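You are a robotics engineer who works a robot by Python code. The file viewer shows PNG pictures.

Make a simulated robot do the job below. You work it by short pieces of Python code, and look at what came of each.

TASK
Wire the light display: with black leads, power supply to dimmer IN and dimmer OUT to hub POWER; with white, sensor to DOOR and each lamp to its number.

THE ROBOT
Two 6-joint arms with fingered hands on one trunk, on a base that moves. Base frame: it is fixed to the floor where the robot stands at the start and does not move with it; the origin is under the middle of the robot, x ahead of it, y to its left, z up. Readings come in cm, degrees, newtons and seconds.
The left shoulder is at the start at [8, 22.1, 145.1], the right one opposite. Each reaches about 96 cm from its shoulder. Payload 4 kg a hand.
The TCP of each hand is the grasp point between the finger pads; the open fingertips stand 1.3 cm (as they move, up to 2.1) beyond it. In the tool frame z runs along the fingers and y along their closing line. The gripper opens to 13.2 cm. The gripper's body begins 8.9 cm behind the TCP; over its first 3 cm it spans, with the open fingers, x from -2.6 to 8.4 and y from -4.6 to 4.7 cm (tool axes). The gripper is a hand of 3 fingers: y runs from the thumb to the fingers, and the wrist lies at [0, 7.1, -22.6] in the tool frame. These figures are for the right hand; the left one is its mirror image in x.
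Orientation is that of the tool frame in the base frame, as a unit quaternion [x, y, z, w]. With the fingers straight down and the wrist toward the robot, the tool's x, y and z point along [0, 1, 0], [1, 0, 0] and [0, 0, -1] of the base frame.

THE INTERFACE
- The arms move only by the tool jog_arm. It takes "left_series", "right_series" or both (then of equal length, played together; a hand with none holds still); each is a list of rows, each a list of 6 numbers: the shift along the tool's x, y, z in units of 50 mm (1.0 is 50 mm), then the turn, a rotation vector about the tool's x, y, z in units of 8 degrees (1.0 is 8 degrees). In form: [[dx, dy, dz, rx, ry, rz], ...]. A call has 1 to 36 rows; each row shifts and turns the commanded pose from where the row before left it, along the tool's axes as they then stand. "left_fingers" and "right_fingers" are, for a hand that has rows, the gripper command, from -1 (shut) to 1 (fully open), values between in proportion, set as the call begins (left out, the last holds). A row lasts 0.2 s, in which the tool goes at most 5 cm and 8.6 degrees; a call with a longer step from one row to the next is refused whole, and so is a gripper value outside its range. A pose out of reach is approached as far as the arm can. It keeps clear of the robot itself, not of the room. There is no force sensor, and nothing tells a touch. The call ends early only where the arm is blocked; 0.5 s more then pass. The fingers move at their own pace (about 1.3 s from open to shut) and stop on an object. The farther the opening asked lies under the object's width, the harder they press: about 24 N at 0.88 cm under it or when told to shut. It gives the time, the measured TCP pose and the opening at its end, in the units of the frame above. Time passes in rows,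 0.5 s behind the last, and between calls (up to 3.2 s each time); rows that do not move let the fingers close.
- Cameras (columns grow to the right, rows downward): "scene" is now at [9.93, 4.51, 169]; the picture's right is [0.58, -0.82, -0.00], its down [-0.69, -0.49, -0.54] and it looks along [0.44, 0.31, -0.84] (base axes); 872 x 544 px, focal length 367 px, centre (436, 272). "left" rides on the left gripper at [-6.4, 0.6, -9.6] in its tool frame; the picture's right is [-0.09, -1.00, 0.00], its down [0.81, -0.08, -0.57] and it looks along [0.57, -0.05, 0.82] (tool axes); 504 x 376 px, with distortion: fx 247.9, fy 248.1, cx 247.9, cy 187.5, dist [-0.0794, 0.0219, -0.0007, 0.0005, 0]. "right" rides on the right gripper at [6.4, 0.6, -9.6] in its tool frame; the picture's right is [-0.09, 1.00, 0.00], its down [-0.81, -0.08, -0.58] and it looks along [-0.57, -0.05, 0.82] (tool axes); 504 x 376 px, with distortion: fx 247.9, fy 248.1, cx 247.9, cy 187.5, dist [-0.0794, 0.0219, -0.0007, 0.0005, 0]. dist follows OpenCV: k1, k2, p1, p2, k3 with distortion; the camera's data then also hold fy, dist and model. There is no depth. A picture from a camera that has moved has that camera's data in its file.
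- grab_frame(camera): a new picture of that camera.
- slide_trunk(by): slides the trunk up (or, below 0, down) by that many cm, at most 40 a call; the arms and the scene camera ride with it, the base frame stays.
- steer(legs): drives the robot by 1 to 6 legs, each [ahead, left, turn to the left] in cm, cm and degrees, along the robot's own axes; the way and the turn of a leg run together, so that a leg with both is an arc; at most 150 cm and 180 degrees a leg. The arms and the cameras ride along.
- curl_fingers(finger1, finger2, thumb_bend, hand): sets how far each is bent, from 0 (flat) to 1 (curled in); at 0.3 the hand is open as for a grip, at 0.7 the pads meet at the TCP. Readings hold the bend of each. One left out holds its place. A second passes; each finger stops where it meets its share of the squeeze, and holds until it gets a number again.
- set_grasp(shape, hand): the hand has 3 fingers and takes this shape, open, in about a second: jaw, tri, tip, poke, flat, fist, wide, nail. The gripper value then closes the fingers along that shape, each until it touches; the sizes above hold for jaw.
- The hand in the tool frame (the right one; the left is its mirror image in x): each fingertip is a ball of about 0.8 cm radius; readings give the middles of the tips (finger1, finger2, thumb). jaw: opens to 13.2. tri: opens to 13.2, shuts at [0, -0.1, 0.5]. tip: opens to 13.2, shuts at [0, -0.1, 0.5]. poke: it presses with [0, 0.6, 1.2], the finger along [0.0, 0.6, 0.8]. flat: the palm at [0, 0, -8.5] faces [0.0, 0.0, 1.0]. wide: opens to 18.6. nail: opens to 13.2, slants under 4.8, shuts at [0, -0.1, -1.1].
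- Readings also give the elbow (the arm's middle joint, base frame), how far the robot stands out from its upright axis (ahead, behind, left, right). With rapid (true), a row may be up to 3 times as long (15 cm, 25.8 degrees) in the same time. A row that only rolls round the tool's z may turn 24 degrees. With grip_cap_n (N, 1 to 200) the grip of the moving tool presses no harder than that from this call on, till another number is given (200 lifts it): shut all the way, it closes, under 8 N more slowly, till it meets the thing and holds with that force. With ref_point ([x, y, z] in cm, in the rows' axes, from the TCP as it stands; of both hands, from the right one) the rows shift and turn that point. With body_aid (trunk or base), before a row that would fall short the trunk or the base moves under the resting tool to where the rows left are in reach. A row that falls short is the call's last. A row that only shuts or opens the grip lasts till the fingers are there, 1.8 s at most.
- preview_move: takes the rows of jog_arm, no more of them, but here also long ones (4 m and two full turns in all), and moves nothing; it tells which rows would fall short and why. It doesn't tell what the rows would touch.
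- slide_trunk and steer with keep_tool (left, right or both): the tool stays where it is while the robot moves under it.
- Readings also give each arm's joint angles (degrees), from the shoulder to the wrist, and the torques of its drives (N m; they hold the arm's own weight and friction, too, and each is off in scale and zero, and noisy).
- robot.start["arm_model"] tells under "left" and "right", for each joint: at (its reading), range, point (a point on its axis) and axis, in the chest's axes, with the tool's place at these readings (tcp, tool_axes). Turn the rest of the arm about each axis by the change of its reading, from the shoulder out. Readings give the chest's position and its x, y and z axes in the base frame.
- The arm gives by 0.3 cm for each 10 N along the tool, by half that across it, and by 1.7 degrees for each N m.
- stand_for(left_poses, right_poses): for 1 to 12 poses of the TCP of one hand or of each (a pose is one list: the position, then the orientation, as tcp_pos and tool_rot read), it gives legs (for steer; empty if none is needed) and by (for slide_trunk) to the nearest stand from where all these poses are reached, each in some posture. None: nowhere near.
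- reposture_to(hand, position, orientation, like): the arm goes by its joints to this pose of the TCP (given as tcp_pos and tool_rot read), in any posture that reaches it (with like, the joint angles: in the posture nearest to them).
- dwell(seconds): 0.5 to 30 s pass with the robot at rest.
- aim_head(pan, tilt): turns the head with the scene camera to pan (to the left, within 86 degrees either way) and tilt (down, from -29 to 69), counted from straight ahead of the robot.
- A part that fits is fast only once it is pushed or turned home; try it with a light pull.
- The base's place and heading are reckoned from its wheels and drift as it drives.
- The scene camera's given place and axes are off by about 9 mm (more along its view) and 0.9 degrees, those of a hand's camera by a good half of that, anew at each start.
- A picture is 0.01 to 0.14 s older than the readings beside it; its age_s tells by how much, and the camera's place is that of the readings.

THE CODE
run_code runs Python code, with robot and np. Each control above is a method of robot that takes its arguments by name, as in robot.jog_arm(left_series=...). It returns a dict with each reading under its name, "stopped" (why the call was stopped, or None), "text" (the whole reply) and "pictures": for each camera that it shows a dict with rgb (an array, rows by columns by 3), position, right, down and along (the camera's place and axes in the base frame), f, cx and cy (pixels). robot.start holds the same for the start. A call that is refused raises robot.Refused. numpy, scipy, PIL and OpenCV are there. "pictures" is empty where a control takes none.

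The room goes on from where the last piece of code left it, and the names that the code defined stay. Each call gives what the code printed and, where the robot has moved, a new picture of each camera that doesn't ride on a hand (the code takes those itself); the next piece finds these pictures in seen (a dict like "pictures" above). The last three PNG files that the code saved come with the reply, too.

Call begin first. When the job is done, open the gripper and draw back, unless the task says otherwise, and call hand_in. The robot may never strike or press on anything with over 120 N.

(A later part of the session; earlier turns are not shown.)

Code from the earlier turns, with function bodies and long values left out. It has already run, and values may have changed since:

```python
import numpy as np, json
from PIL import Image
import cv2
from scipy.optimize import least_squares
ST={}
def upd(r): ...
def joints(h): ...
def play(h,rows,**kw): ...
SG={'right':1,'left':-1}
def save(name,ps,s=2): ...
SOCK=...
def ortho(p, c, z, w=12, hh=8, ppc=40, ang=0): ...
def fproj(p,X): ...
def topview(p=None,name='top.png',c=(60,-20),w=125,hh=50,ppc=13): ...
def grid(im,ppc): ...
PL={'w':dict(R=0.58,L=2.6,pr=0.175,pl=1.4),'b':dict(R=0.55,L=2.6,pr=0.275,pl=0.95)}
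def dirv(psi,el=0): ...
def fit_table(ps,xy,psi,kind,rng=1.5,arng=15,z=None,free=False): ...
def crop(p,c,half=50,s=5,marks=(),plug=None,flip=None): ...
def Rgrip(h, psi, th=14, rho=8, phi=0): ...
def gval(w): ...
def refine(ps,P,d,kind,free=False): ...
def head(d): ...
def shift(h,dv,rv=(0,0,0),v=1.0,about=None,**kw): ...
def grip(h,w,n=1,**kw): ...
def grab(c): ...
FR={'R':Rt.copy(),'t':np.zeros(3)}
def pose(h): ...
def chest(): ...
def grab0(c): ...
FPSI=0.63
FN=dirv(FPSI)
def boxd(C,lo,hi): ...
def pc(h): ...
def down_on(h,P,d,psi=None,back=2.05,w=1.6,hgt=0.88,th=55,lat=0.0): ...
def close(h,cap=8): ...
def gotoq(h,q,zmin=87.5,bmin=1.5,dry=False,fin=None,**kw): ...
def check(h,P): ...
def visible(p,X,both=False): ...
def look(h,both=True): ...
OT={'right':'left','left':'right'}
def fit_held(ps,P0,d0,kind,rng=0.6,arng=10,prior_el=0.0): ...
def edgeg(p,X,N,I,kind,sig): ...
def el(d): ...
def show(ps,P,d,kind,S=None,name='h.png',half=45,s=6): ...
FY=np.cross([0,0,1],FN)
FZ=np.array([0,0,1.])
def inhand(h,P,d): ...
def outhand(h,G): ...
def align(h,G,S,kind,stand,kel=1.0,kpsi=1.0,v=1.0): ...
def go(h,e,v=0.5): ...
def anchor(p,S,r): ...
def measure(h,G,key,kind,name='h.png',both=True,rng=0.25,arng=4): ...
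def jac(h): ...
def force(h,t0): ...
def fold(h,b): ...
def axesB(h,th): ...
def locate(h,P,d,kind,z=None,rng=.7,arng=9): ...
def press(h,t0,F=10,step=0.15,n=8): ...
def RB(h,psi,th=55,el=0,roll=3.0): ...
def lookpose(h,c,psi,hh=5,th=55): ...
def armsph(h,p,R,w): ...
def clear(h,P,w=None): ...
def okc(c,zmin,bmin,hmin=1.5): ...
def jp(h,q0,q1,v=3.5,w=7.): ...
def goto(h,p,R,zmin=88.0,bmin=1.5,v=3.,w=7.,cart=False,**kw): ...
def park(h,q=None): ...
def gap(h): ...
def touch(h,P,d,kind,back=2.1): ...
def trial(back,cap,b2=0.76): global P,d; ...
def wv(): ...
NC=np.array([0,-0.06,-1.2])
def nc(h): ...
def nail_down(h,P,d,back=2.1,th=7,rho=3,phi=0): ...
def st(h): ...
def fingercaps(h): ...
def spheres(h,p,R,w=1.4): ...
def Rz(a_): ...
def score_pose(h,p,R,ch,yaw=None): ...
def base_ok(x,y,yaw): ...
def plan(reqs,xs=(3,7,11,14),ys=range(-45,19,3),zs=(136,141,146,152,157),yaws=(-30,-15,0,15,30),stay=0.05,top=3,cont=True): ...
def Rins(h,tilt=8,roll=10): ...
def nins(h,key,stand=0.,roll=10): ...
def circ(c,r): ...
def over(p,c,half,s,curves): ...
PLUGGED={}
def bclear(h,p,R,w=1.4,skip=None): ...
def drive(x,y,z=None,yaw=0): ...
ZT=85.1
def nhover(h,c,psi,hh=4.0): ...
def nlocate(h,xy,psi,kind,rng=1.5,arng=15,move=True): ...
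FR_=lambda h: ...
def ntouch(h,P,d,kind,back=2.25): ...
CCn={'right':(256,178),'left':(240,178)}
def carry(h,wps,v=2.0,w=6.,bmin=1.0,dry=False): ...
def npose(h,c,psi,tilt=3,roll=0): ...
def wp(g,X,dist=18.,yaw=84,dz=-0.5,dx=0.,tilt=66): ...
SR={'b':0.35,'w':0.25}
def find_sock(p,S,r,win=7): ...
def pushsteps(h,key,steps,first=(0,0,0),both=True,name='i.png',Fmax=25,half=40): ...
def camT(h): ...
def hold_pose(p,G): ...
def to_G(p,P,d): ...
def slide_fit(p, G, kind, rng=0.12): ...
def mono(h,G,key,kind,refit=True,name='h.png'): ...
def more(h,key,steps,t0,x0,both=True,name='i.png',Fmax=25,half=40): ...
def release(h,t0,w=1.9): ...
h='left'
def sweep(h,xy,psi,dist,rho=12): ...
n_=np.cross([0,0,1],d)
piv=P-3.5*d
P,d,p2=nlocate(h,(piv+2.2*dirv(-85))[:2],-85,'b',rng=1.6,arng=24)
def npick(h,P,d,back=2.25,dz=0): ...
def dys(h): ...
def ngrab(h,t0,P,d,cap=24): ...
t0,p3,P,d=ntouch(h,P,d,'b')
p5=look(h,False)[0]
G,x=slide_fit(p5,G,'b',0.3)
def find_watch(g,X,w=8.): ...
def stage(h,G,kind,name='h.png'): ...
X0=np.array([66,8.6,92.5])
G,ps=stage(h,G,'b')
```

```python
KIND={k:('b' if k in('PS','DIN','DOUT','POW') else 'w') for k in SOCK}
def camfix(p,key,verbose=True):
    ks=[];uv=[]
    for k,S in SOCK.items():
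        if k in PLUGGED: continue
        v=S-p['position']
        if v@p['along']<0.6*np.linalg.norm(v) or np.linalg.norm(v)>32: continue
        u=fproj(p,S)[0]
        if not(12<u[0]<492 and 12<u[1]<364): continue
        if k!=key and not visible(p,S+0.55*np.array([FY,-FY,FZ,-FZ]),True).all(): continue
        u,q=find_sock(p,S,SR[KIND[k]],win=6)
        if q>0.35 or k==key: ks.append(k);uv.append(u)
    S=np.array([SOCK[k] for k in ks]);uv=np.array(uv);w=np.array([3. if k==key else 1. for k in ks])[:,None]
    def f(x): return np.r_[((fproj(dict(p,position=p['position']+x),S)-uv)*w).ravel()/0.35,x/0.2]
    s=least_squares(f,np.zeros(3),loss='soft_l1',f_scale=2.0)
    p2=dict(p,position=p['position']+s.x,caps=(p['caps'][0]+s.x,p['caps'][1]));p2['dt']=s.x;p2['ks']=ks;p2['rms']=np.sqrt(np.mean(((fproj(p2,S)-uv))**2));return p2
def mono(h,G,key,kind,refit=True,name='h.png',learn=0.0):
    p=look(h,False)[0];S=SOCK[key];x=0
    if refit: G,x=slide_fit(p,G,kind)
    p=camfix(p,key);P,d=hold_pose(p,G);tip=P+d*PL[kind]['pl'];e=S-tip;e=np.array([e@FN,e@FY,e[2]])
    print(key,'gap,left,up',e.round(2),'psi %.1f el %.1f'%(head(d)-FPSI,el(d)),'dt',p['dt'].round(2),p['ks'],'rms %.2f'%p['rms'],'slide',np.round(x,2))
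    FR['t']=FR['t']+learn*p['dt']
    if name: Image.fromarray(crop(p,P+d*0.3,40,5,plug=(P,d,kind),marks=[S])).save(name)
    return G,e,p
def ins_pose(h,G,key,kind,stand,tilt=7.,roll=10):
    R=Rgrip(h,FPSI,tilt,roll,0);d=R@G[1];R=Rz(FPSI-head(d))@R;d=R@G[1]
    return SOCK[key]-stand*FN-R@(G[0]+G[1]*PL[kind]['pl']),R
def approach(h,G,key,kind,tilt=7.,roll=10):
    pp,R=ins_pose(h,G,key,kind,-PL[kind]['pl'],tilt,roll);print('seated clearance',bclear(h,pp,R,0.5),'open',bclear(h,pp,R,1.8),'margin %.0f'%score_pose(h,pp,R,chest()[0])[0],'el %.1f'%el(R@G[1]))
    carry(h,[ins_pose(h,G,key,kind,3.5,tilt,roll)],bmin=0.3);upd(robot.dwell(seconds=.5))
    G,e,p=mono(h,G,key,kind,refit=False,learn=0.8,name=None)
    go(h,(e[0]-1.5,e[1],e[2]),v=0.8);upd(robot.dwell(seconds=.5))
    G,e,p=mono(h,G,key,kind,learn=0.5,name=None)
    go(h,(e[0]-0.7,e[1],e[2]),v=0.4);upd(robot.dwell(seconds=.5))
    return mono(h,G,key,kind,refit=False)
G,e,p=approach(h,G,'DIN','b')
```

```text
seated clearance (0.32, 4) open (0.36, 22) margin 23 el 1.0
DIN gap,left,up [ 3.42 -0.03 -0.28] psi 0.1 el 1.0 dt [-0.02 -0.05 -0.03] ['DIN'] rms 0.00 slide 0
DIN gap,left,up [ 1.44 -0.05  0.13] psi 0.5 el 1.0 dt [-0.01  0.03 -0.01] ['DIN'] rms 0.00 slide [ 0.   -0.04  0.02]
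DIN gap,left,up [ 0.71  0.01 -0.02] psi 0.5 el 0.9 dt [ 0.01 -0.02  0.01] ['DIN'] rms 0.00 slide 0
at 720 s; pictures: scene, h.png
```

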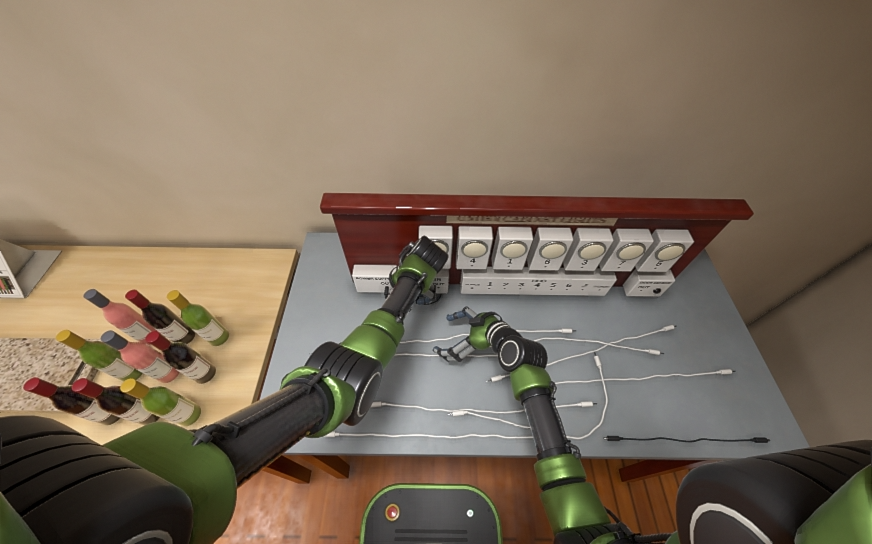

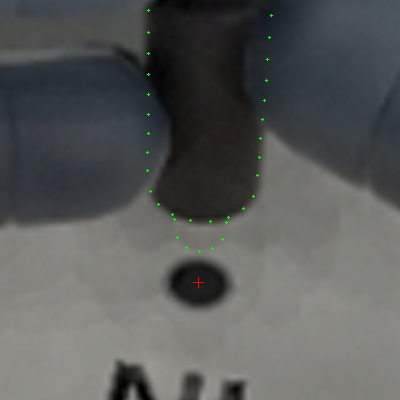

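```python
t0,x0=pushsteps(h,'DIN',[0.25,0.25,0.25,0.25],first=(e[0]-0.3,e[1],e[2]),Fmax=7)
```

```text
cmd 0.25 [ 0.15 -0.03 -0.05] F [ 0.  -0.1  0.3] [0.97, 1.02, -1.17]
cmd 0.50 [ 0.4   0.04 -0.03] F [-0.8 -0.2  1.5] [0.58, 0.63, -0.77]
cmd 0.75 [ 0.67 -0.1  -0.11] F [-0.1 -0.1  0.4] [0.21, 0.22, -0.32]
at 724 s; pictures: scene, i.png
```

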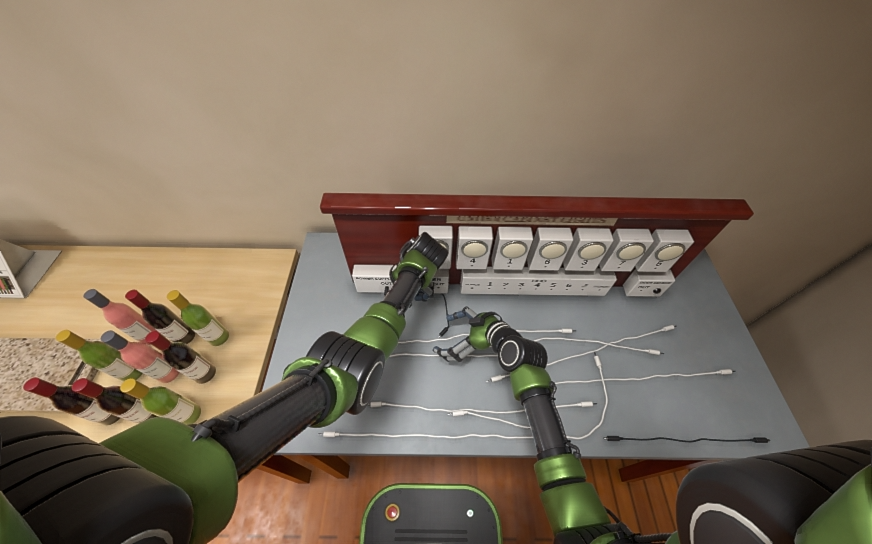

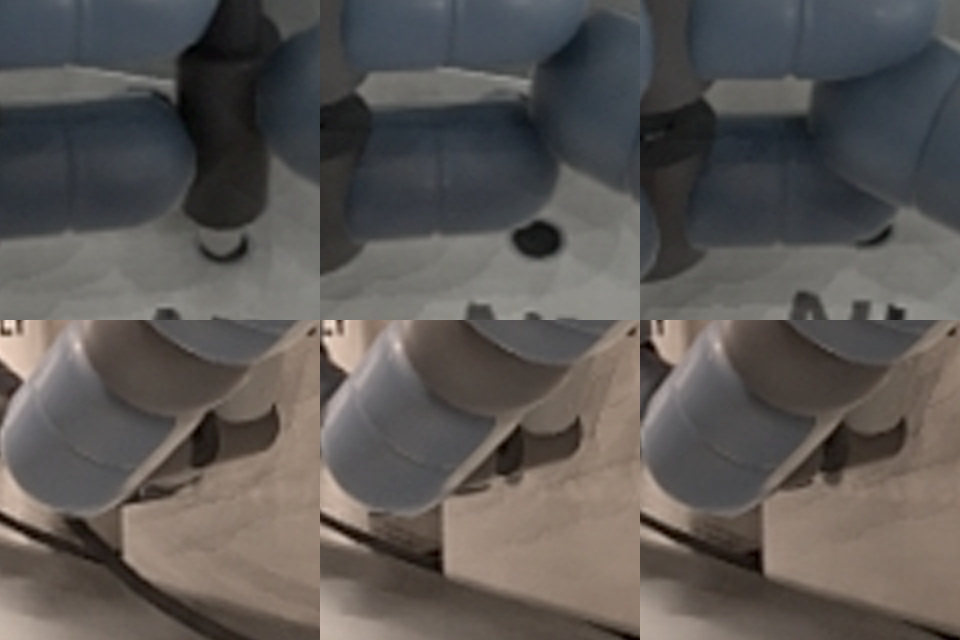

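```python
shift(h,(-6,0,3),v=2,**{h+'_fingers':gval(2.1)},grip_cap_n=5)
park('right')
S3=grab('scene');im=ortho(S3,(70,2),ZT+.5,24,16,25);Image.fromarray(grid(im,50)).save('top.png')
P,d,p2=nlocate(h,(69,0.5),-110,'b',rng=2.2,arng=30)
save('h.png',[p2['rgb'],cv2.resize(crop(p2,P-d,47,4,plug=(P,d,'b')),(376,376))],1.4)
```

```text
Traceback (most recent call last):
  File "code99", line 5, in <module>
    P,d,p2=nlocate(h,(69,0.5),-110,'b',rng=2.2,arng=30)
           ~~~~~~~^^^^^^^^^^^^^^^^^^^^^^^^^^^^^^^^^^^^^
  File "code73", line 9, in nlocate
    goto(h,*nhover(h,xy,psi)); upd(robot.dwell(seconds=.5))
    ~~~~^^^^^^^^^^^^^^^^^^^^^
  File "code56", line 25, in goto
    if q is None or margin(h,q)<0: raise RuntimeError('no ik %s'%q)
                                   ^^^^^^^^^^^^^^^^^^^^^^^^^^^^^^^^
RuntimeError: no ik [ -26.351   13.902    0.      74.451    0.307  -49.899 -176.178]
at 732 s; pictures: scene, top.png
```

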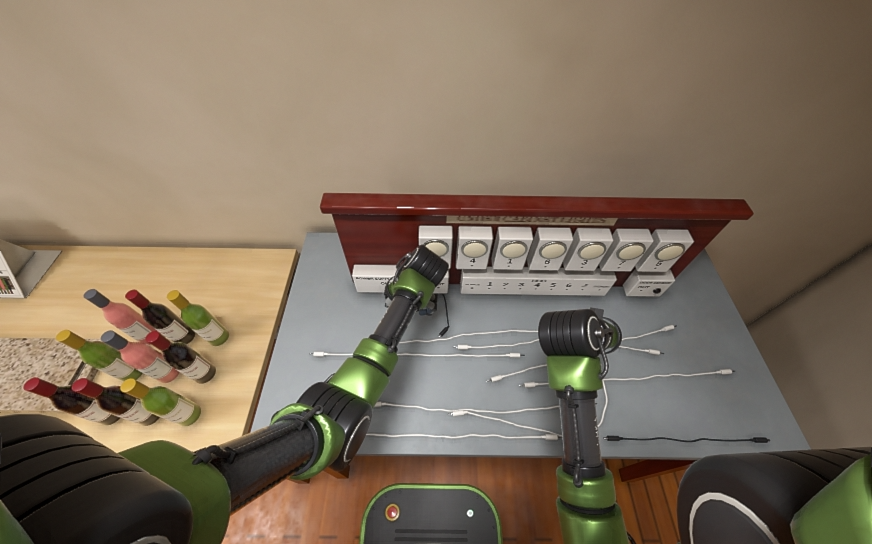

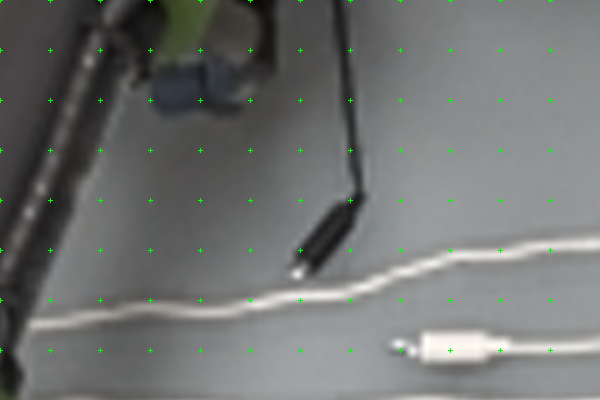

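```python
names=[k for k,v in globals().items() if callable(v) and hasattr(v,'__code__')]
topview()
p=grab('left');Image.fromarray(p['rgb']).resize((1008,752)).save('l.png')
print(pose('left'),pose('right'),chest())
```

```text
(array([71.247,  8.451, 91.833]), array([[ 0.992, -0.068,  0.108],
       [-0.047, -0.982, -0.183],
       [ 0.119,  0.176, -0.977]])) (array([ 60.015, -25.936, 106.843]), array([[-0.82 ,  0.173,  0.546],
       [ 0.156,  0.985, -0.078],
       [-0.551,  0.022, -0.834]])) (array([ 14.386,   3.034, 151.853]), array([[ 1.   , -0.008,  0.002],
       [ 0.008,  1.   , -0.   ],
       [-0.002,  0.   ,  1.   ]]))
at 732 s; pictures: top.png, l.png
```

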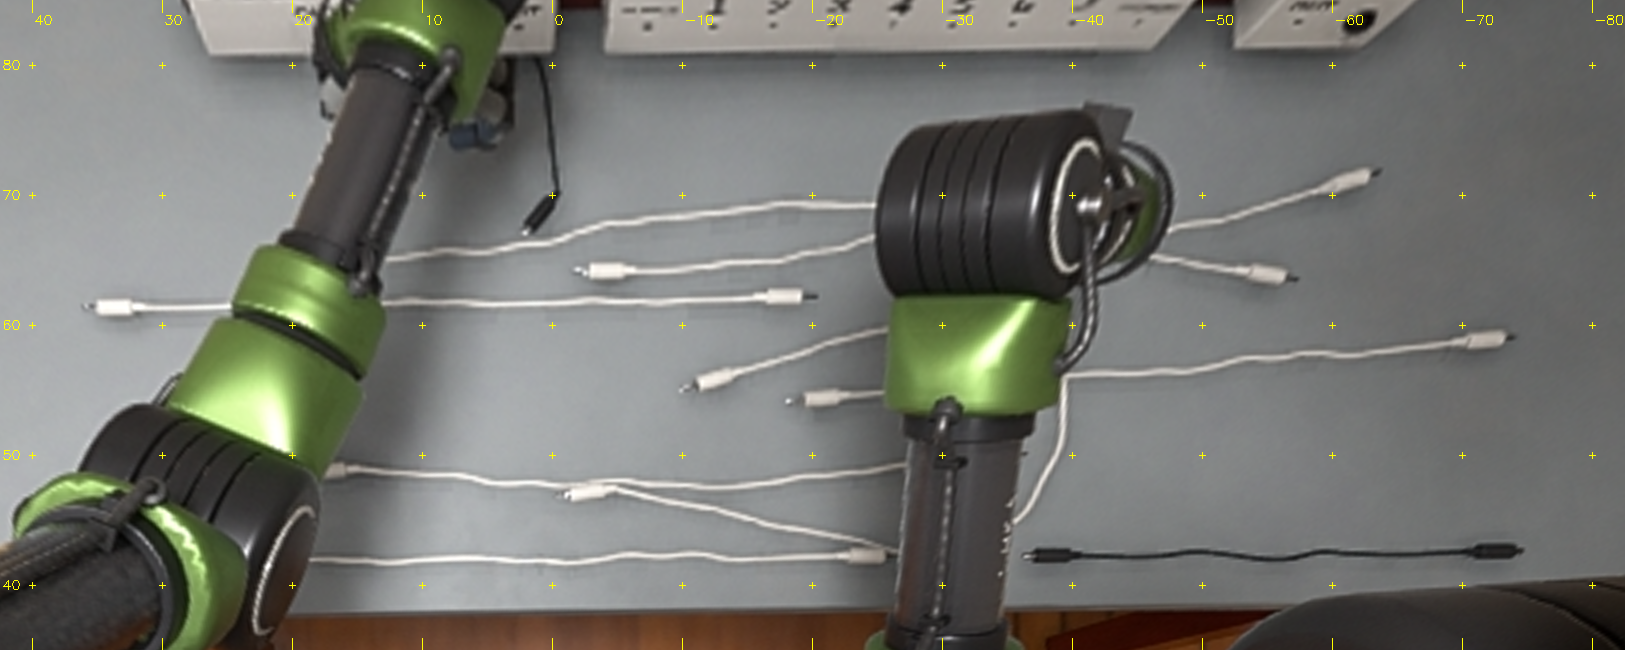

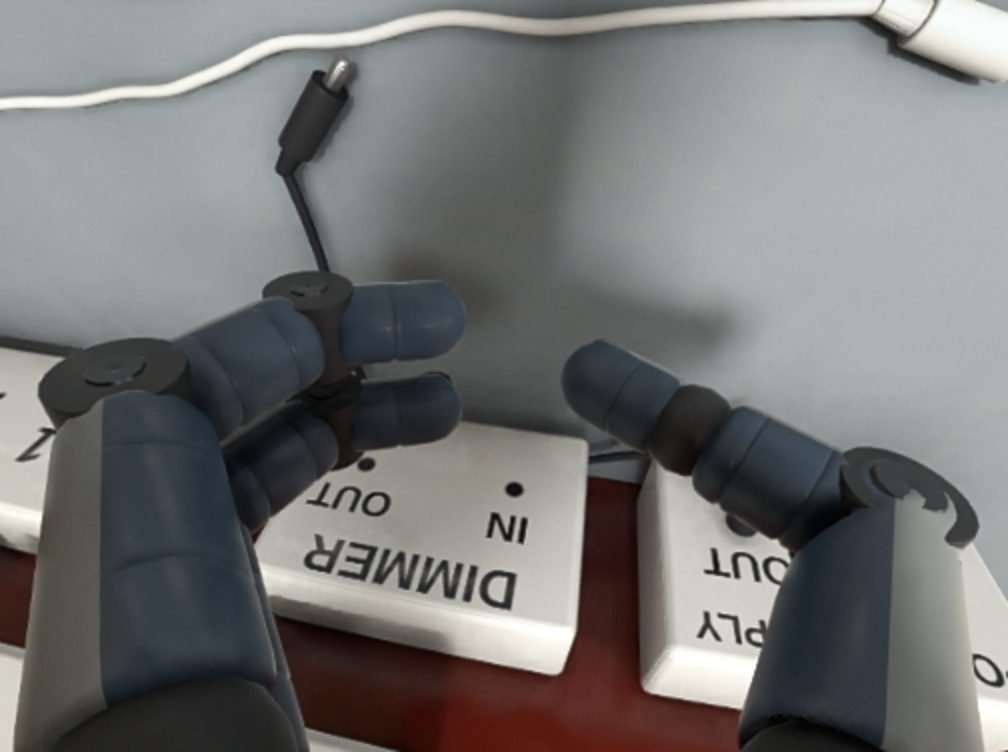

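```python
def npick(h,P,d,back=2.25,dz=0):
    R=Rgrip(h,head(d),2.5,2,3);c=P-back*d;c=np.array([c[0],c[1],ZT+1.05+dz]);return h,c-R@NC,R
P,d,s_=fit_table([p],(68.6,1.0),142,'b');P,d,s_=refine([p],P,d,'b');print(P,head(d),s_)
for h in('right','left'):
    print(h)
    plan([npick(h,P,d),npick(h,P,d,dz=4)],yaws=(-30,-15,0,15,30,45))
    plan([npick(h,P,d),nins(h,'DIN',0),nins(h,'DIN',4)],yaws=(-30,-15,0,15,30,45))
```

```text
[67.357  1.759 85.65 ] 140.6341133817496 31.5146541595459
right
[ 30.9  14.    3.  152.    0. ] [[-17, 15, 66, 30, -53, 132], [-17, 14, 74, 27, -60, 137]]
[ 31.2  14.4   3.  151.9   0.5] [[-17, 14, 67, 29, -54, 133], [-17, 13, 76, 27, -60, 137]]
[ 31.2  14.4   3.  152.    0.5] [[-17, 14, 67, 29, -54, 133], [-17, 13, 76, 27, -60, 137]]
[ 16.8   3.   18.  157.   30. ] [[40, 18, 53, 41, -60, 100], [20, 34, 34, -34, -67, -68], [20, 24, 52, -32, -74, -72]]
[ 13.9   3.   15.  157.   30. ] [[36, 17, 54, 40, -59, 103], [17, 37, 30, -34, -67, -65], [16, 25, 50, -32, -75, -69]]
[  7.8   7.   18.  157.   15. ] [[20, 18, 53, 40, -57, 104], [1, 41, 21, -35, -65, -61], [0, 27, 47, -33, -74, -67]]
left
[ 17.8  14.    3.  157.  -15. ] [[-6, 29, 35, 35, -84, 59], [-6, 23, 52, 34, -93, 66]]
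[ 15.  14.   0. 152.   0.] [[-18, 36, 31, 34, -88, 60], [-18, 31, 48, 34, -97, 66]]
[ 15.1  14.   -3.  152.    0. ] [[-16, 33, 37, 33, -91, 59], [-16, 29, 51, 33, -100, 64]]
[ 17.3  14.    3.  146.    0. ] [[-21, 32, 49, 35, -98, 70], [-20, 31, 60, -31, -92, -70], [-22, 23, 71, -31, -97, -71]]
[ 17.2  14.4   3.  146.    0.5] [[-22, 32, 50, 35, -98, 70], [-21, 30, 60, -31, -92, -70], [-22, 23, 71, -31, -97, -71]]
[ 20.6  14.    3.  152.  -15. ] [[-6, 23, 55, 34, -94, 67], [-5, 20, 66, -31, -88, -68], [-6, 14, 75, -31, -92, -68]]
at 732 s; pictures: none, as the robot has not moved
```

```python
h='left'
shift(h,(-6,0,10),v=2.5)
drive(14.4,3,146.5,0.5)
print(pose(h)[0],pose('right')[0])
P,d,p2=nlocate(h,(68.3,0.95),140.6,'b')
Image.fromarray(np.hstack([crop(p2,P,60,5,plug=(P,d,'b')),cv2.resize(p2['rgb'],(804,600))])).save('h.png')
print(joints(h))
```

```text
chest [ 14.2   3.  146.6] 0.5
[65.278  8.575 96.523] [ 59.945 -26.042 101.523]
plug [67.25  1.67 85.65] psi 139.9 fit 36 clear (0.73, 22) margin 18
[ -22.2   29.4    0.    60.5   35.7 -104.4   74.9]
at 741 s; pictures: scene, h.png
```

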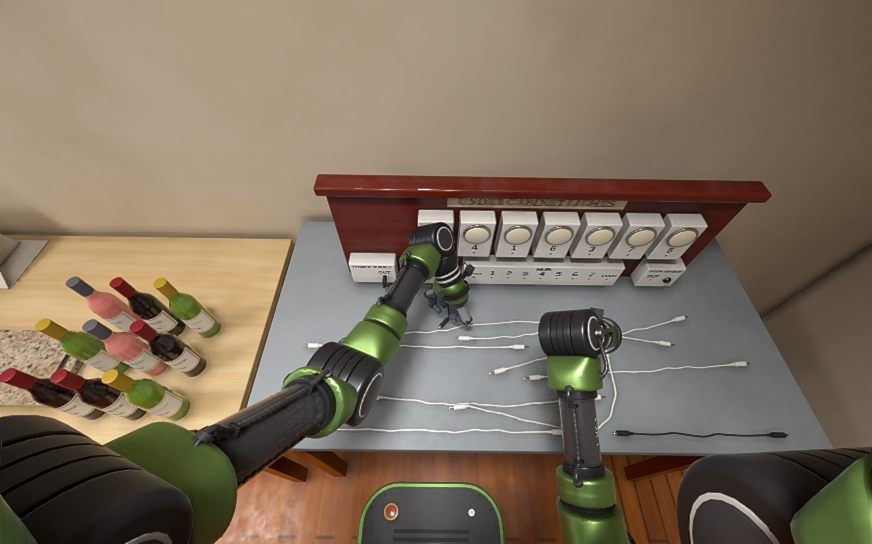

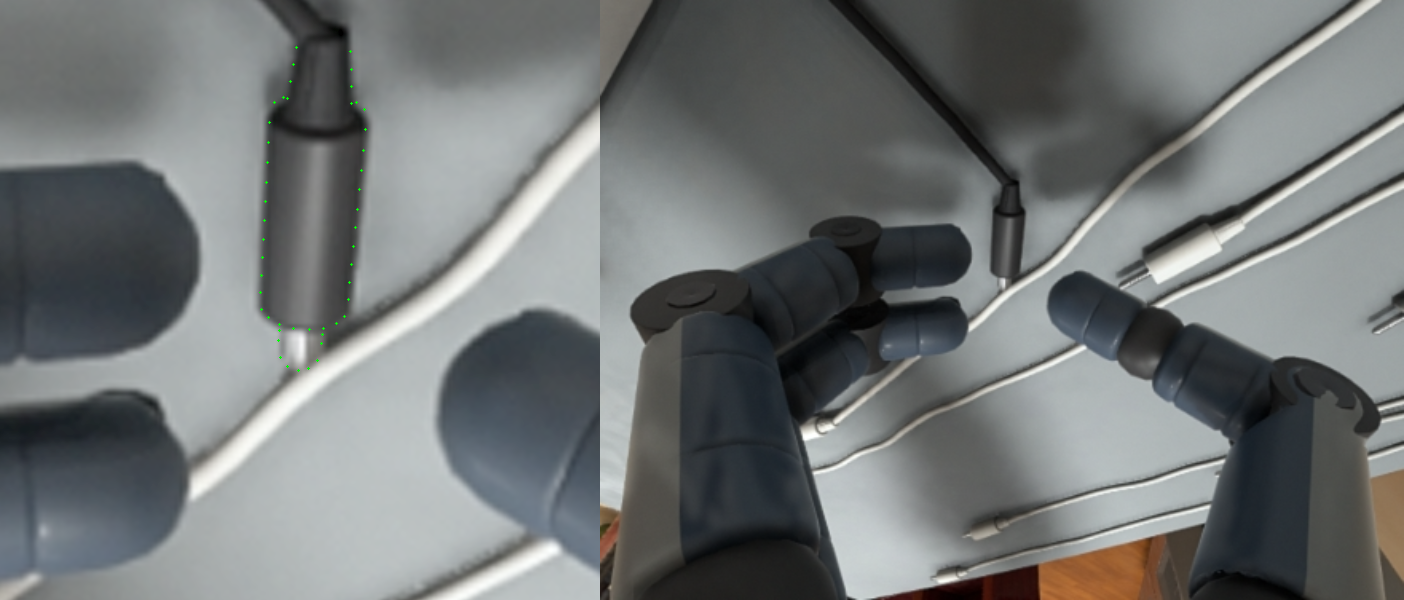

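```python
grip(h,1.75,6);st(h)
t0,p3,P,d=ntouch(h,P,d,'b')
Image.fromarray(np.hstack([crop(p3,P,60,5,plug=(P,d,'b')),cv2.resize(p3['rgb'],(804,600))])).save('h.png')
```

```text
tips [[1.73, -0.99], [1.75, -1.05], [-1.8, -1.23]] dy 3.53 3.55 z [89.96 90.13 90.13]
touch F [ 1.   0.4 -4.4] z [85.92 86.08 86.08] back 2.41 lat -0.05 dpsi -0.3 fit 32
touch F [ 3.4 -0.  -6.6] z [85.88 86.03 86.16] back 2.22 lat 0.07 dpsi 0.0 fit 31
at 752 s; pictures: scene, h.png
```

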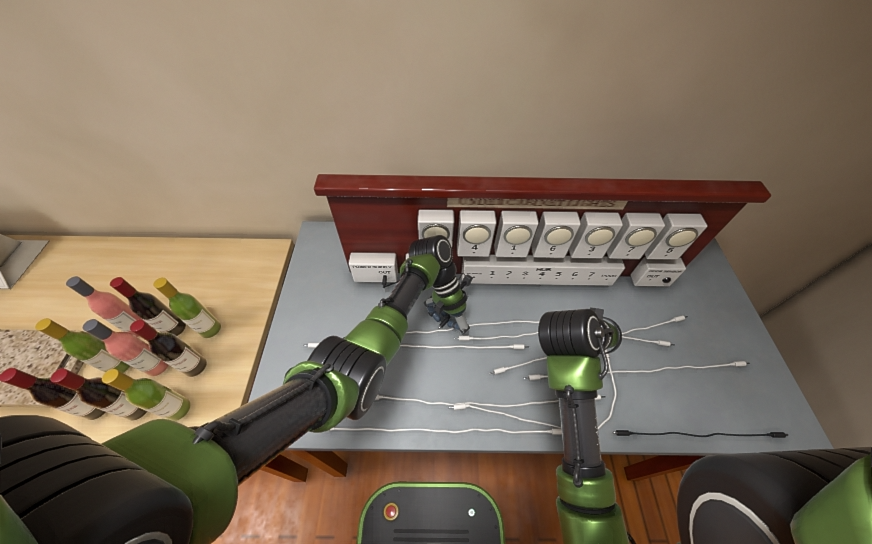

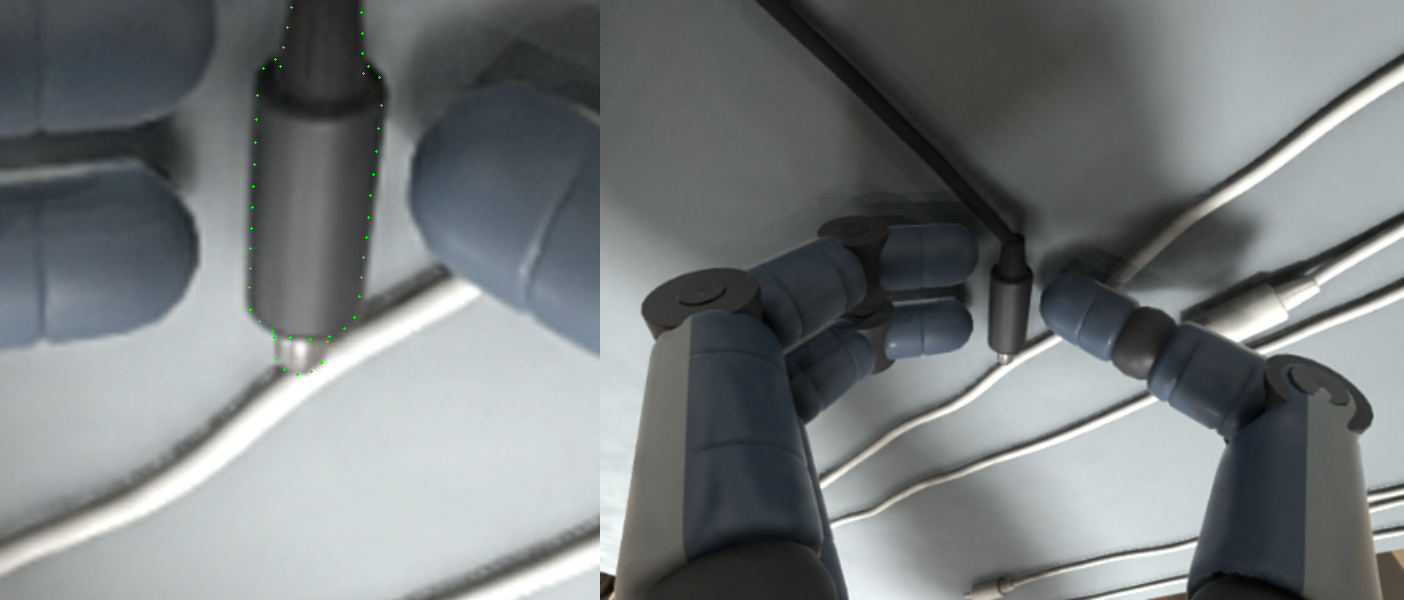

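```python
def ngrab(h,t0,P,d,cap=24):
    G=inhand(h,P,d)
    for c_ in(5,8,12):
        play(h,[[0]*6]*8,**{h+'_fingers':-1},grip_cap_n=c_);st(h)
        if max(dys(h))<2.62: break
    else: raise RuntimeError('fingers stalled')
    shift(h,(0,0,0.9),v=0.9);st(h)
    for c_ in(12,cap): play(h,[[0]*6]*6,**{h+'_fingers':-1},grip_cap_n=c_);st(h)
    shift(h,(0,0,0.8),v=0.8);upd(robot.dwell(seconds=.5));st(h)
    if max(dys(h))<1.65: raise RuntimeError('empty')
    return G
G=ngrab(h,t0,P,d)
p=look(h,False)[0];G,x=slide_fit(p,G,'b',0.3);print(G,x)
P1,d1=hold_pose(p,G)
Image.fromarray(np.hstack([crop(p,P1,60,5,plug=(P1,d1,'b')),cv2.resize(p['rgb'],(804,600))])).save('h.png')
print({k:v for k,v in ST.items() if k.startswith('left')})
```

```text
tips [[0.97, -1.06], [1.04, -1.0], [-1.22, -1.27]] dy 2.19 2.26 z [85.81 85.84 85.99]
tips [[0.89, -1.09], [1.04, -1.0], [-1.22, -1.27]] dy 2.11 2.26 z [86.6  86.61 86.76]
tips [[0.89, -1.09], [1.04, -1.0], [-1.22, -1.27]] dy 2.11 2.26 z [86.61 86.62 86.77]
tips [[0.58, -1.2], [0.69, -1.21], [-0.89, -1.4]] dy 1.47 1.58 z [86.82 86.93 87.02]
tips [[0.16, -1.16], [0.42, -1.18], [-0.48, -1.43]] dy 0.64 0.90 z [87.57 87.69 87.86]
Traceback (most recent call last):
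  File "code108", line 12, in <module>
    G=ngrab(h,t0,P,d)
  File "code108", line 10, in ngrab
    if max(dys(h))<1.65: raise RuntimeError('empty')
                         ^^^^^^^^^^^^^^^^^^^^^^^^^^^
RuntimeError: empty
at 759 s; pictures: scene
```

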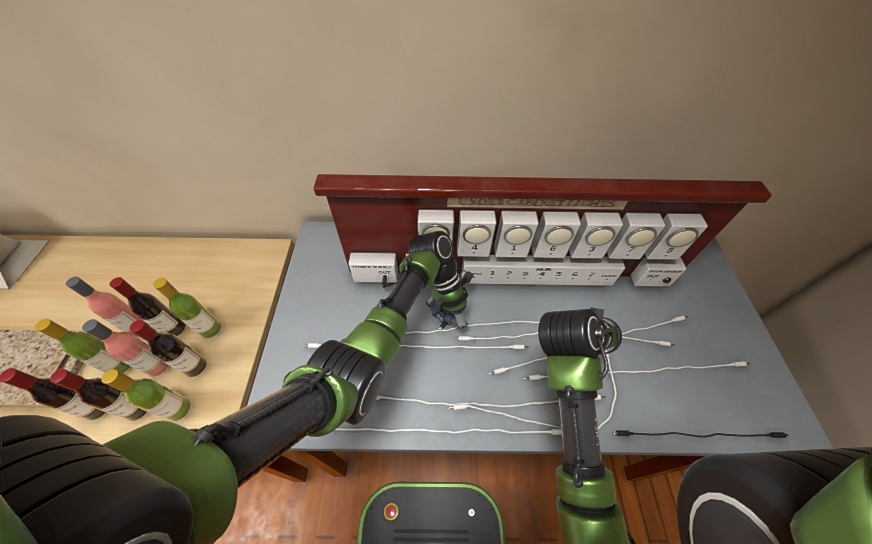

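```python
p=grab(h)
Image.fromarray(np.hstack([crop(p,(240,185),60,5),cv2.resize(p['rgb'],(804,600))])).save('h.png')
print({k:v for k,v in ST.items() if k.startswith('left')})
```

```text
{'left_tcp_pos': [41.94, 54.67, 86.45], 'left_tool_rot': [-0.079, 0.997, 0.016, -0.021], 'left_width': 0.0, 'left_shape': 'nail', 'left_bend': [0.77, 0.77, 0.61], 'left_fingertips': [[-1.21, 0.16, -1.16], [1.19, 0.42, -1.18], [-0.05, -0.48, -1.43]], 'left_joint angles': [-22.2, 29.9, 0.0, 55.4, 34.8, -100.6, 71.4], 'left_joint torques': [0.22, 18.64, -1.17, 7.74, 0.36, -0.25, 0.02], 'left_elbow': [12.47, 43.64, 115.98], "left joints allow a turn about the tool's z of": [250.0, -90.0], 'left hand out of reach, approached as far as the arm can': "row 27 (row 27: the arm would meet the robot's body; short by 0.5 cm and 2.0 degrees)"}
at 759 s; pictures: h.png
```

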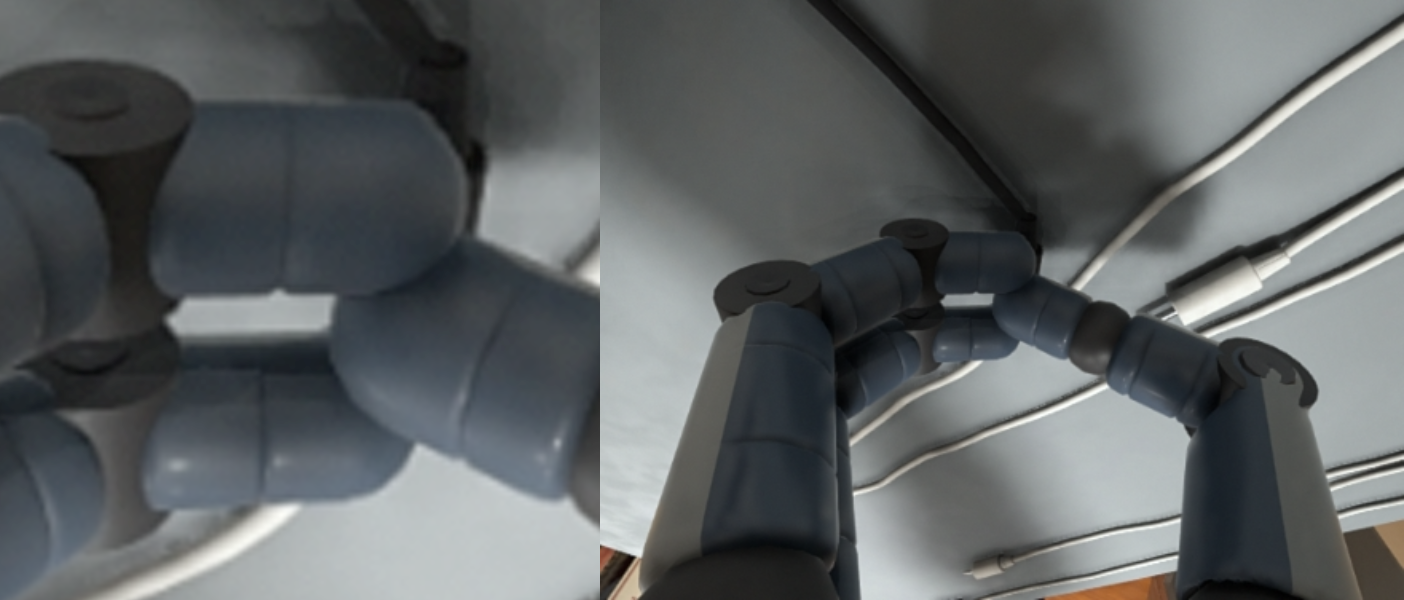

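```python
PK=dict(th=1.5,rho=4.5)
def npick(h,P,d,back=2.25,dz=0):
    R=Rgrip(h,head(d),PK['th'],PK['rho'],3);c=P-back*d;c=np.array([c[0],c[1],ZT+1.05+dz]);return h,c-R@NC,R
shift(h,(0,0,1.5));grip(h,1.75,6,grip_cap_n=5);upd(robot.dwell(seconds=.5))
P,d,p2=nlocate(h,(68.3,0.95),140.6,'b',move=False)
t0,p3,P,d=ntouch(h,P,d,'b')
Image.fromarray(np.hstack([crop(p3,P,60,5,plug=(P,d,'b')),cv2.resize(p3['rgb'],(804,600))])).save('h.png');st(h)
```

```text
plug [66.8   1.65 85.65] psi 138.3 fit 34 clear (2.02, 22) margin 18
touch F [ 1.7  0.6 -6.9] z [86.21 86.25 86.08] back 2.03 lat 0.09 dpsi 0.7 fit 34
touch F [ 0.9  0.9 -4.4] z [86.08 86.11 86.03] back 2.25 lat 0.02 dpsi -0.2 fit 33
tips [[1.72, -1.14], [1.71, -1.09], [-1.82, -1.32]] dy 3.54 3.53 z [86.08 86.11 86.03]
at 771 s; pictures: scene, h.png
```

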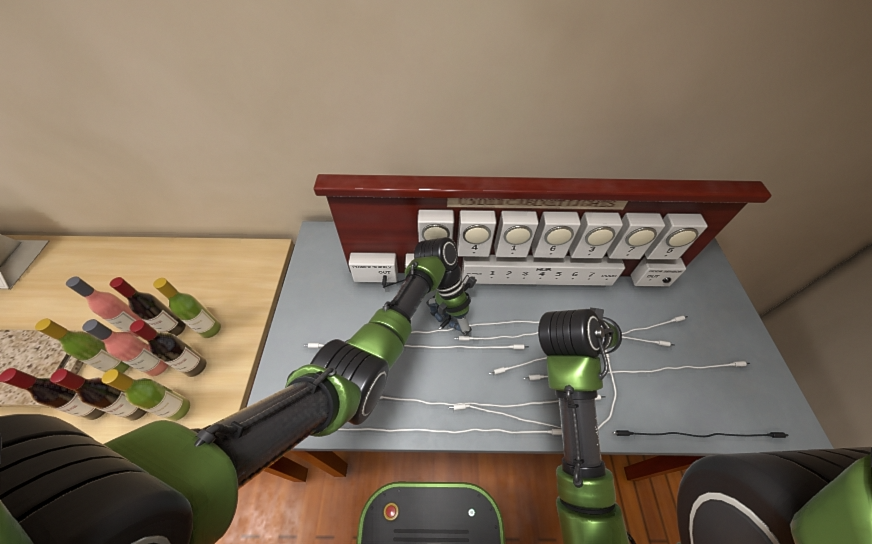

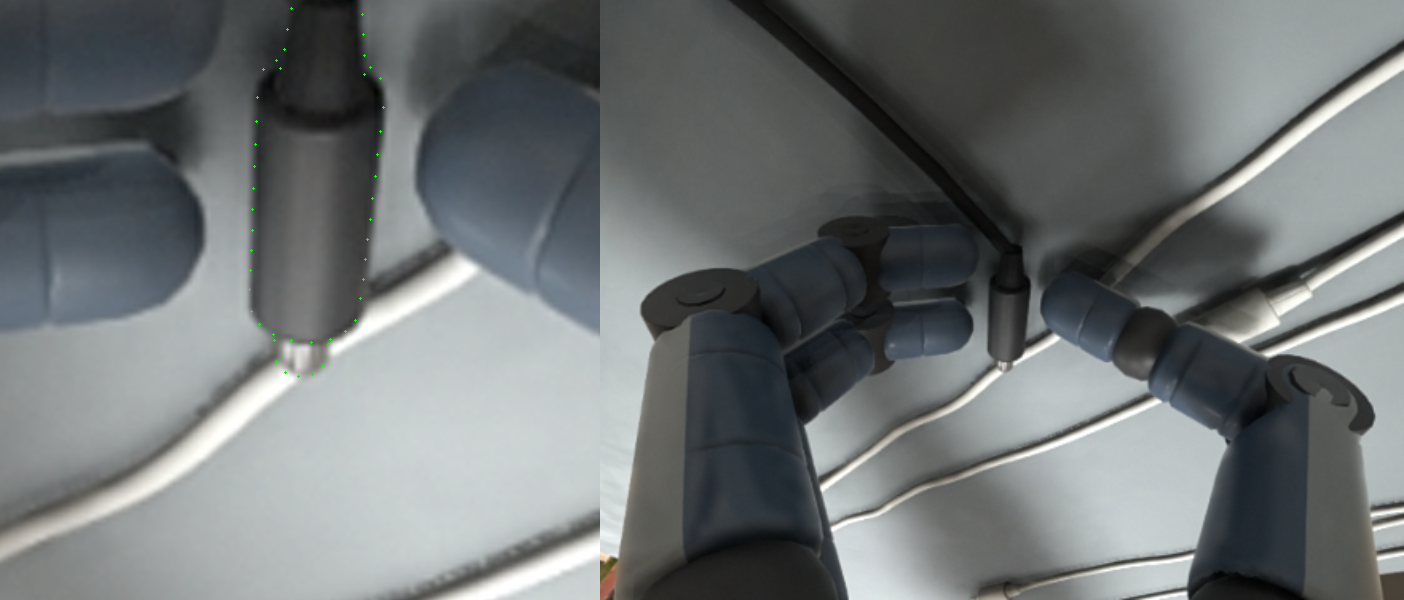

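```python
G=inhand(h,P,d);ims=[]
play(h,[[0]*6]*8,**{h+'_fingers':-1},grip_cap_n=5);st(h);print(force(h,t0).round(1));ims.append(crop(grab(h),(240,185),45,4))
shift(h,(0,0,0.7),v=0.7);st(h);ims.append(crop(grab(h),(240,185),45,4))
for c_ in(9,13,17):
    play(h,[[0]*6]*6,**{h+'_fingers':-1},grip_cap_n=c_);st(h);ims.append(crop(grab(h),(240,185),45,4))
    if max(dys(h))<2.0: break
Image.fromarray(np.hstack(ims)).save('h.png')
```

```text
tips [[0.88, -1.12], [1.11, -1.03], [-1.22, -1.23]] dy 2.10 2.33 z [85.98 86.   85.97]
[ 0.6  0.9 -4.3]
tips [[0.84, -1.09], [1.01, -1.04], [-1.1, -1.31]] dy 1.94 2.11 z [86.6  86.65 86.71]
tips [[0.77, -1.16], [0.93, -1.16], [-1.1, -1.31]] dy 1.87 2.03 z [86.72 86.81 86.76]
tips [[0.77, -1.16], [0.93, -1.16], [-1.1, -1.31]] dy 1.87 2.03 z [86.72 86.81 86.76]
tips [[0.77, -1.16], [0.93, -1.16], [-1.1, -1.31]] dy 1.87 2.03 z [86.72 86.81 86.76]
at 779 s; pictures: scene, h.png
```

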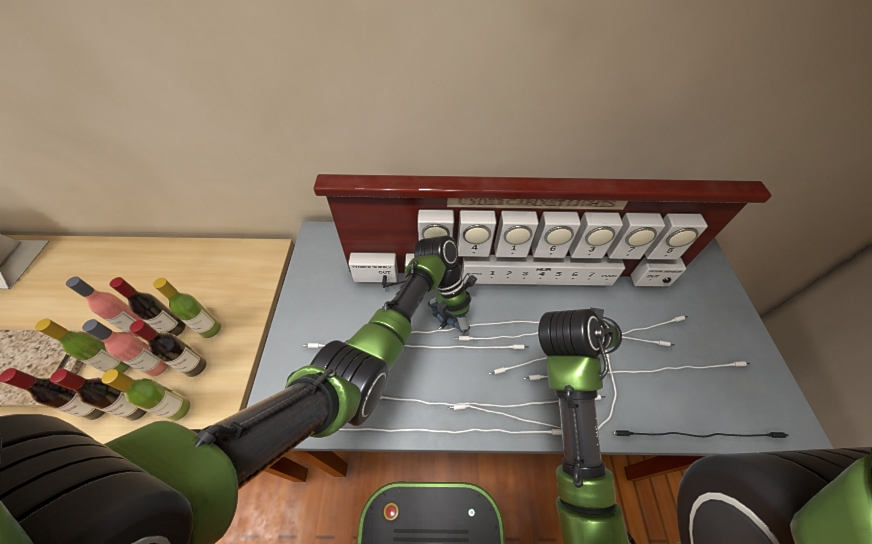

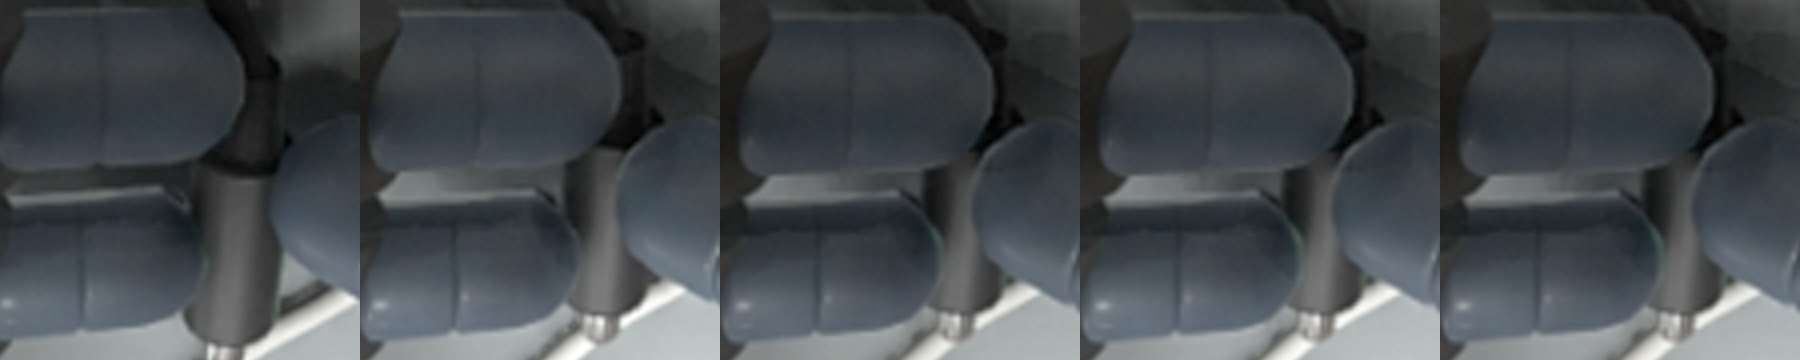

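```python
shift(h,(0,0,-0.3));grip(h,1.75,6,grip_cap_n=5);shift(h,(0,0,2));upd(robot.dwell(seconds=.5))
P,d,p2=nlocate(h,(68.0,0.85),138,'b',move=False)
t0,p3,P,d=ntouch(h,P,d,'b');st(h)
G=inhand(h,P,d);ims=[];print(G)
def snap(): st(h);print('   F',force(h,t0).round(1));ims.append(crop(grab(h),(240,185),45,4))
snap()
for c_ in(6,12,24):
    play(h,[[0]*6]*8,**{h+'_fingers':-1},grip_cap_n=c_);snap()
for dz in(0.15,0.2,0.3,0.5):
    shift(h,(0,0,dz),v=0.1);snap()
Image.fromarray(np.vstack([np.hstack(ims[:4]),np.hstack(ims[4:])])).save('h.png')
```

```text
plug [66.89  1.27 85.65] psi 133.5 fit 34 clear (1.8, 22) margin 16
touch F [ 1.7  0.4 -5.6] z [86.28 86.3  86.3 ] back 2.10 lat -0.15 dpsi -0.6 fit 33
touch F [ 1.2  0.1 -5.8] z [86.29 86.31 86.08] back 2.29 lat -0.00 dpsi -0.0 fit 32
tips [[1.61, -1.12], [1.62, -1.05], [-1.74, -1.13]] dy 3.35 3.36 z [86.29 86.31 86.08]
(array([ 2.27 , -0.209, -0.789]), array([ 0.998, -0.054,  0.03 ]))
tips [[1.61, -1.12], [1.62, -1.05], [-1.74, -1.13]] dy 3.35 3.36 z [86.29 86.31 86.08]
   F [ 1.2  0.1 -5.8]
tips [[0.4, -1.03], [0.93, -1.08], [-1.59, -1.26]] dy 1.99 2.52 z [85.94 86.1  86.04]
   F [-0.3  0.3 -3.6]
tips [[0.4, -1.03], [0.93, -1.08], [-1.59, -1.26]] dy 1.99 2.52 z [85.94 86.1  86.04]
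   F [-0.2  0.5 -3.6]
tips [[0.4, -1.03], [0.93, -1.08], [-1.59, -1.26]] dy 1.99 2.52 z [85.94 86.1  86.04]
   F [-0.1  0.5 -3.5]
tips [[0.4, -1.03], [0.93, -1.08], [-1.59, -1.26]] dy 1.99 2.52 z [85.94 86.1  86.04]
   F [-0.5  0.8 -2.3]
tips [[0.4, -1.03], [0.71, -1.08], [-1.51, -1.34]] dy 1.91 2.22 z [86.23 86.37 86.42]
   F [-0.6  0.2  0.4]
tips [[0.34, -0.95], [0.71, -1.08], [-1.31, -1.39]] dy 1.65 2.02 z [86.4  86.63 86.74]
   F [-0.5  0.1  0.6]
tips [[0.34, -0.95], [0.71, -1.08], [-1.31, -1.39]] dy 1.65 2.02 z [86.97 87.2  87.31]
   F [-0.8  0.1  1.3]
at 801 s; pictures: scene, h.png
```

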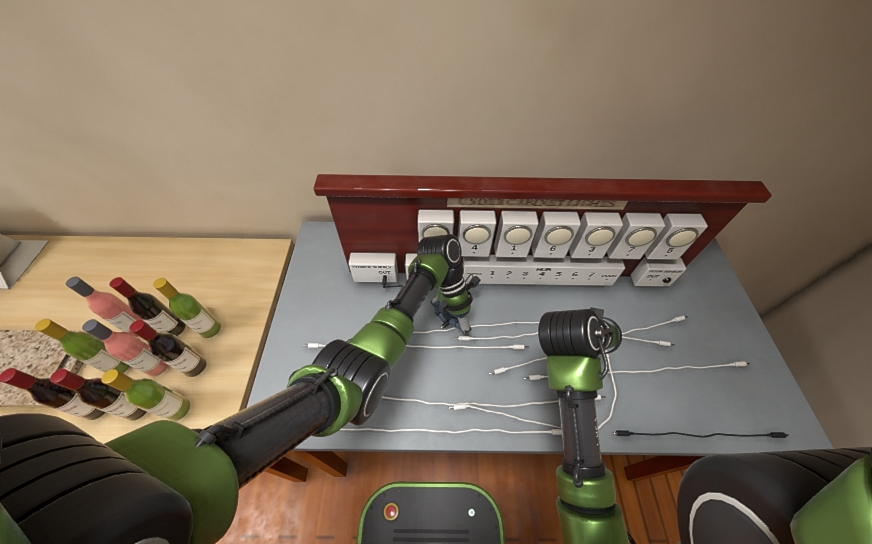

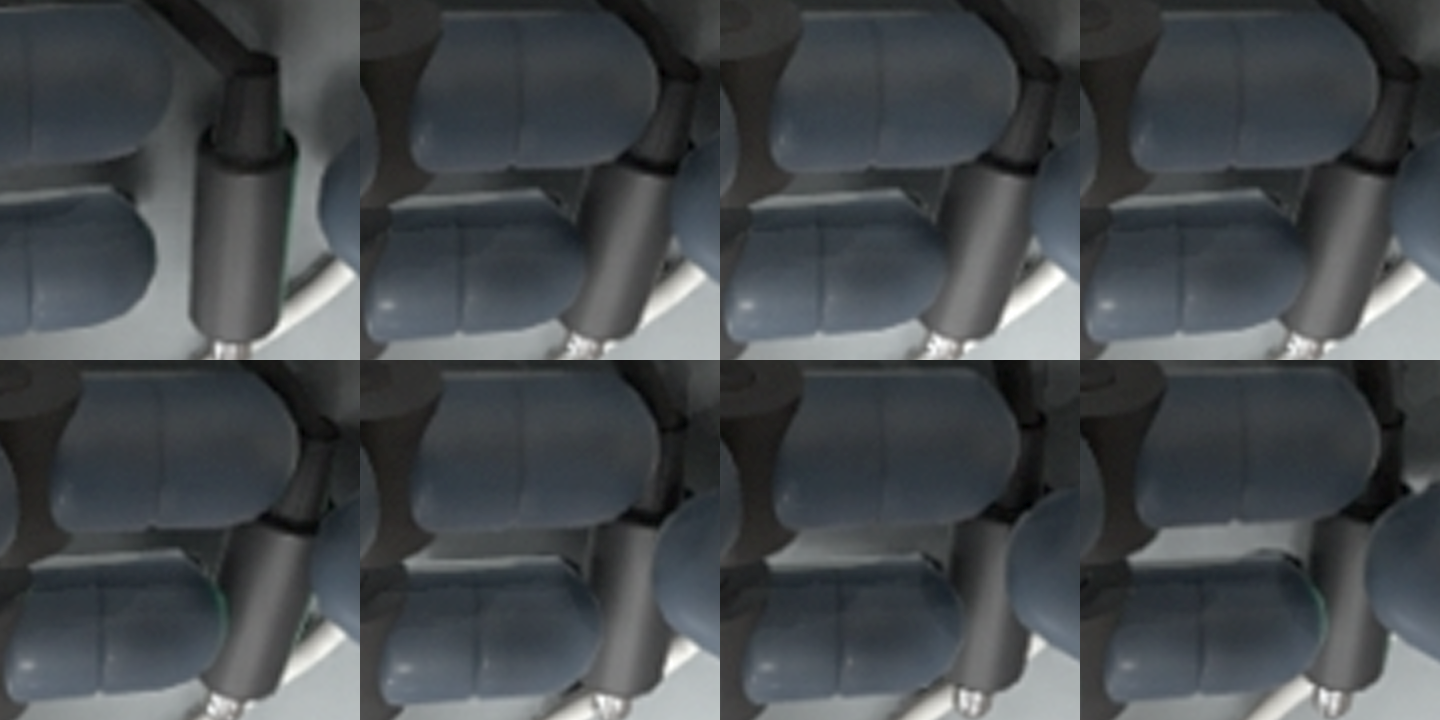

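```python
p,R=pose(h)
carry(h,[(p+[-1,0,3],R),(p+[-8,2,6],R)],v=1.2);st(h)
a=grab(h);b=grab('scene')
Image.fromarray(np.hstack([crop(a,(240,185),45,4),cv2.resize(a['rgb'],(482,360)),crop(b,(68,8,88),60,3)])).save('h.png')
```

```text
tips [[0.34, -0.95], [0.71, -1.08], [-1.31, -1.39]] dy 1.65 2.02 z [92.96 93.18 93.29]
at 804 s; pictures: scene, h.png
```

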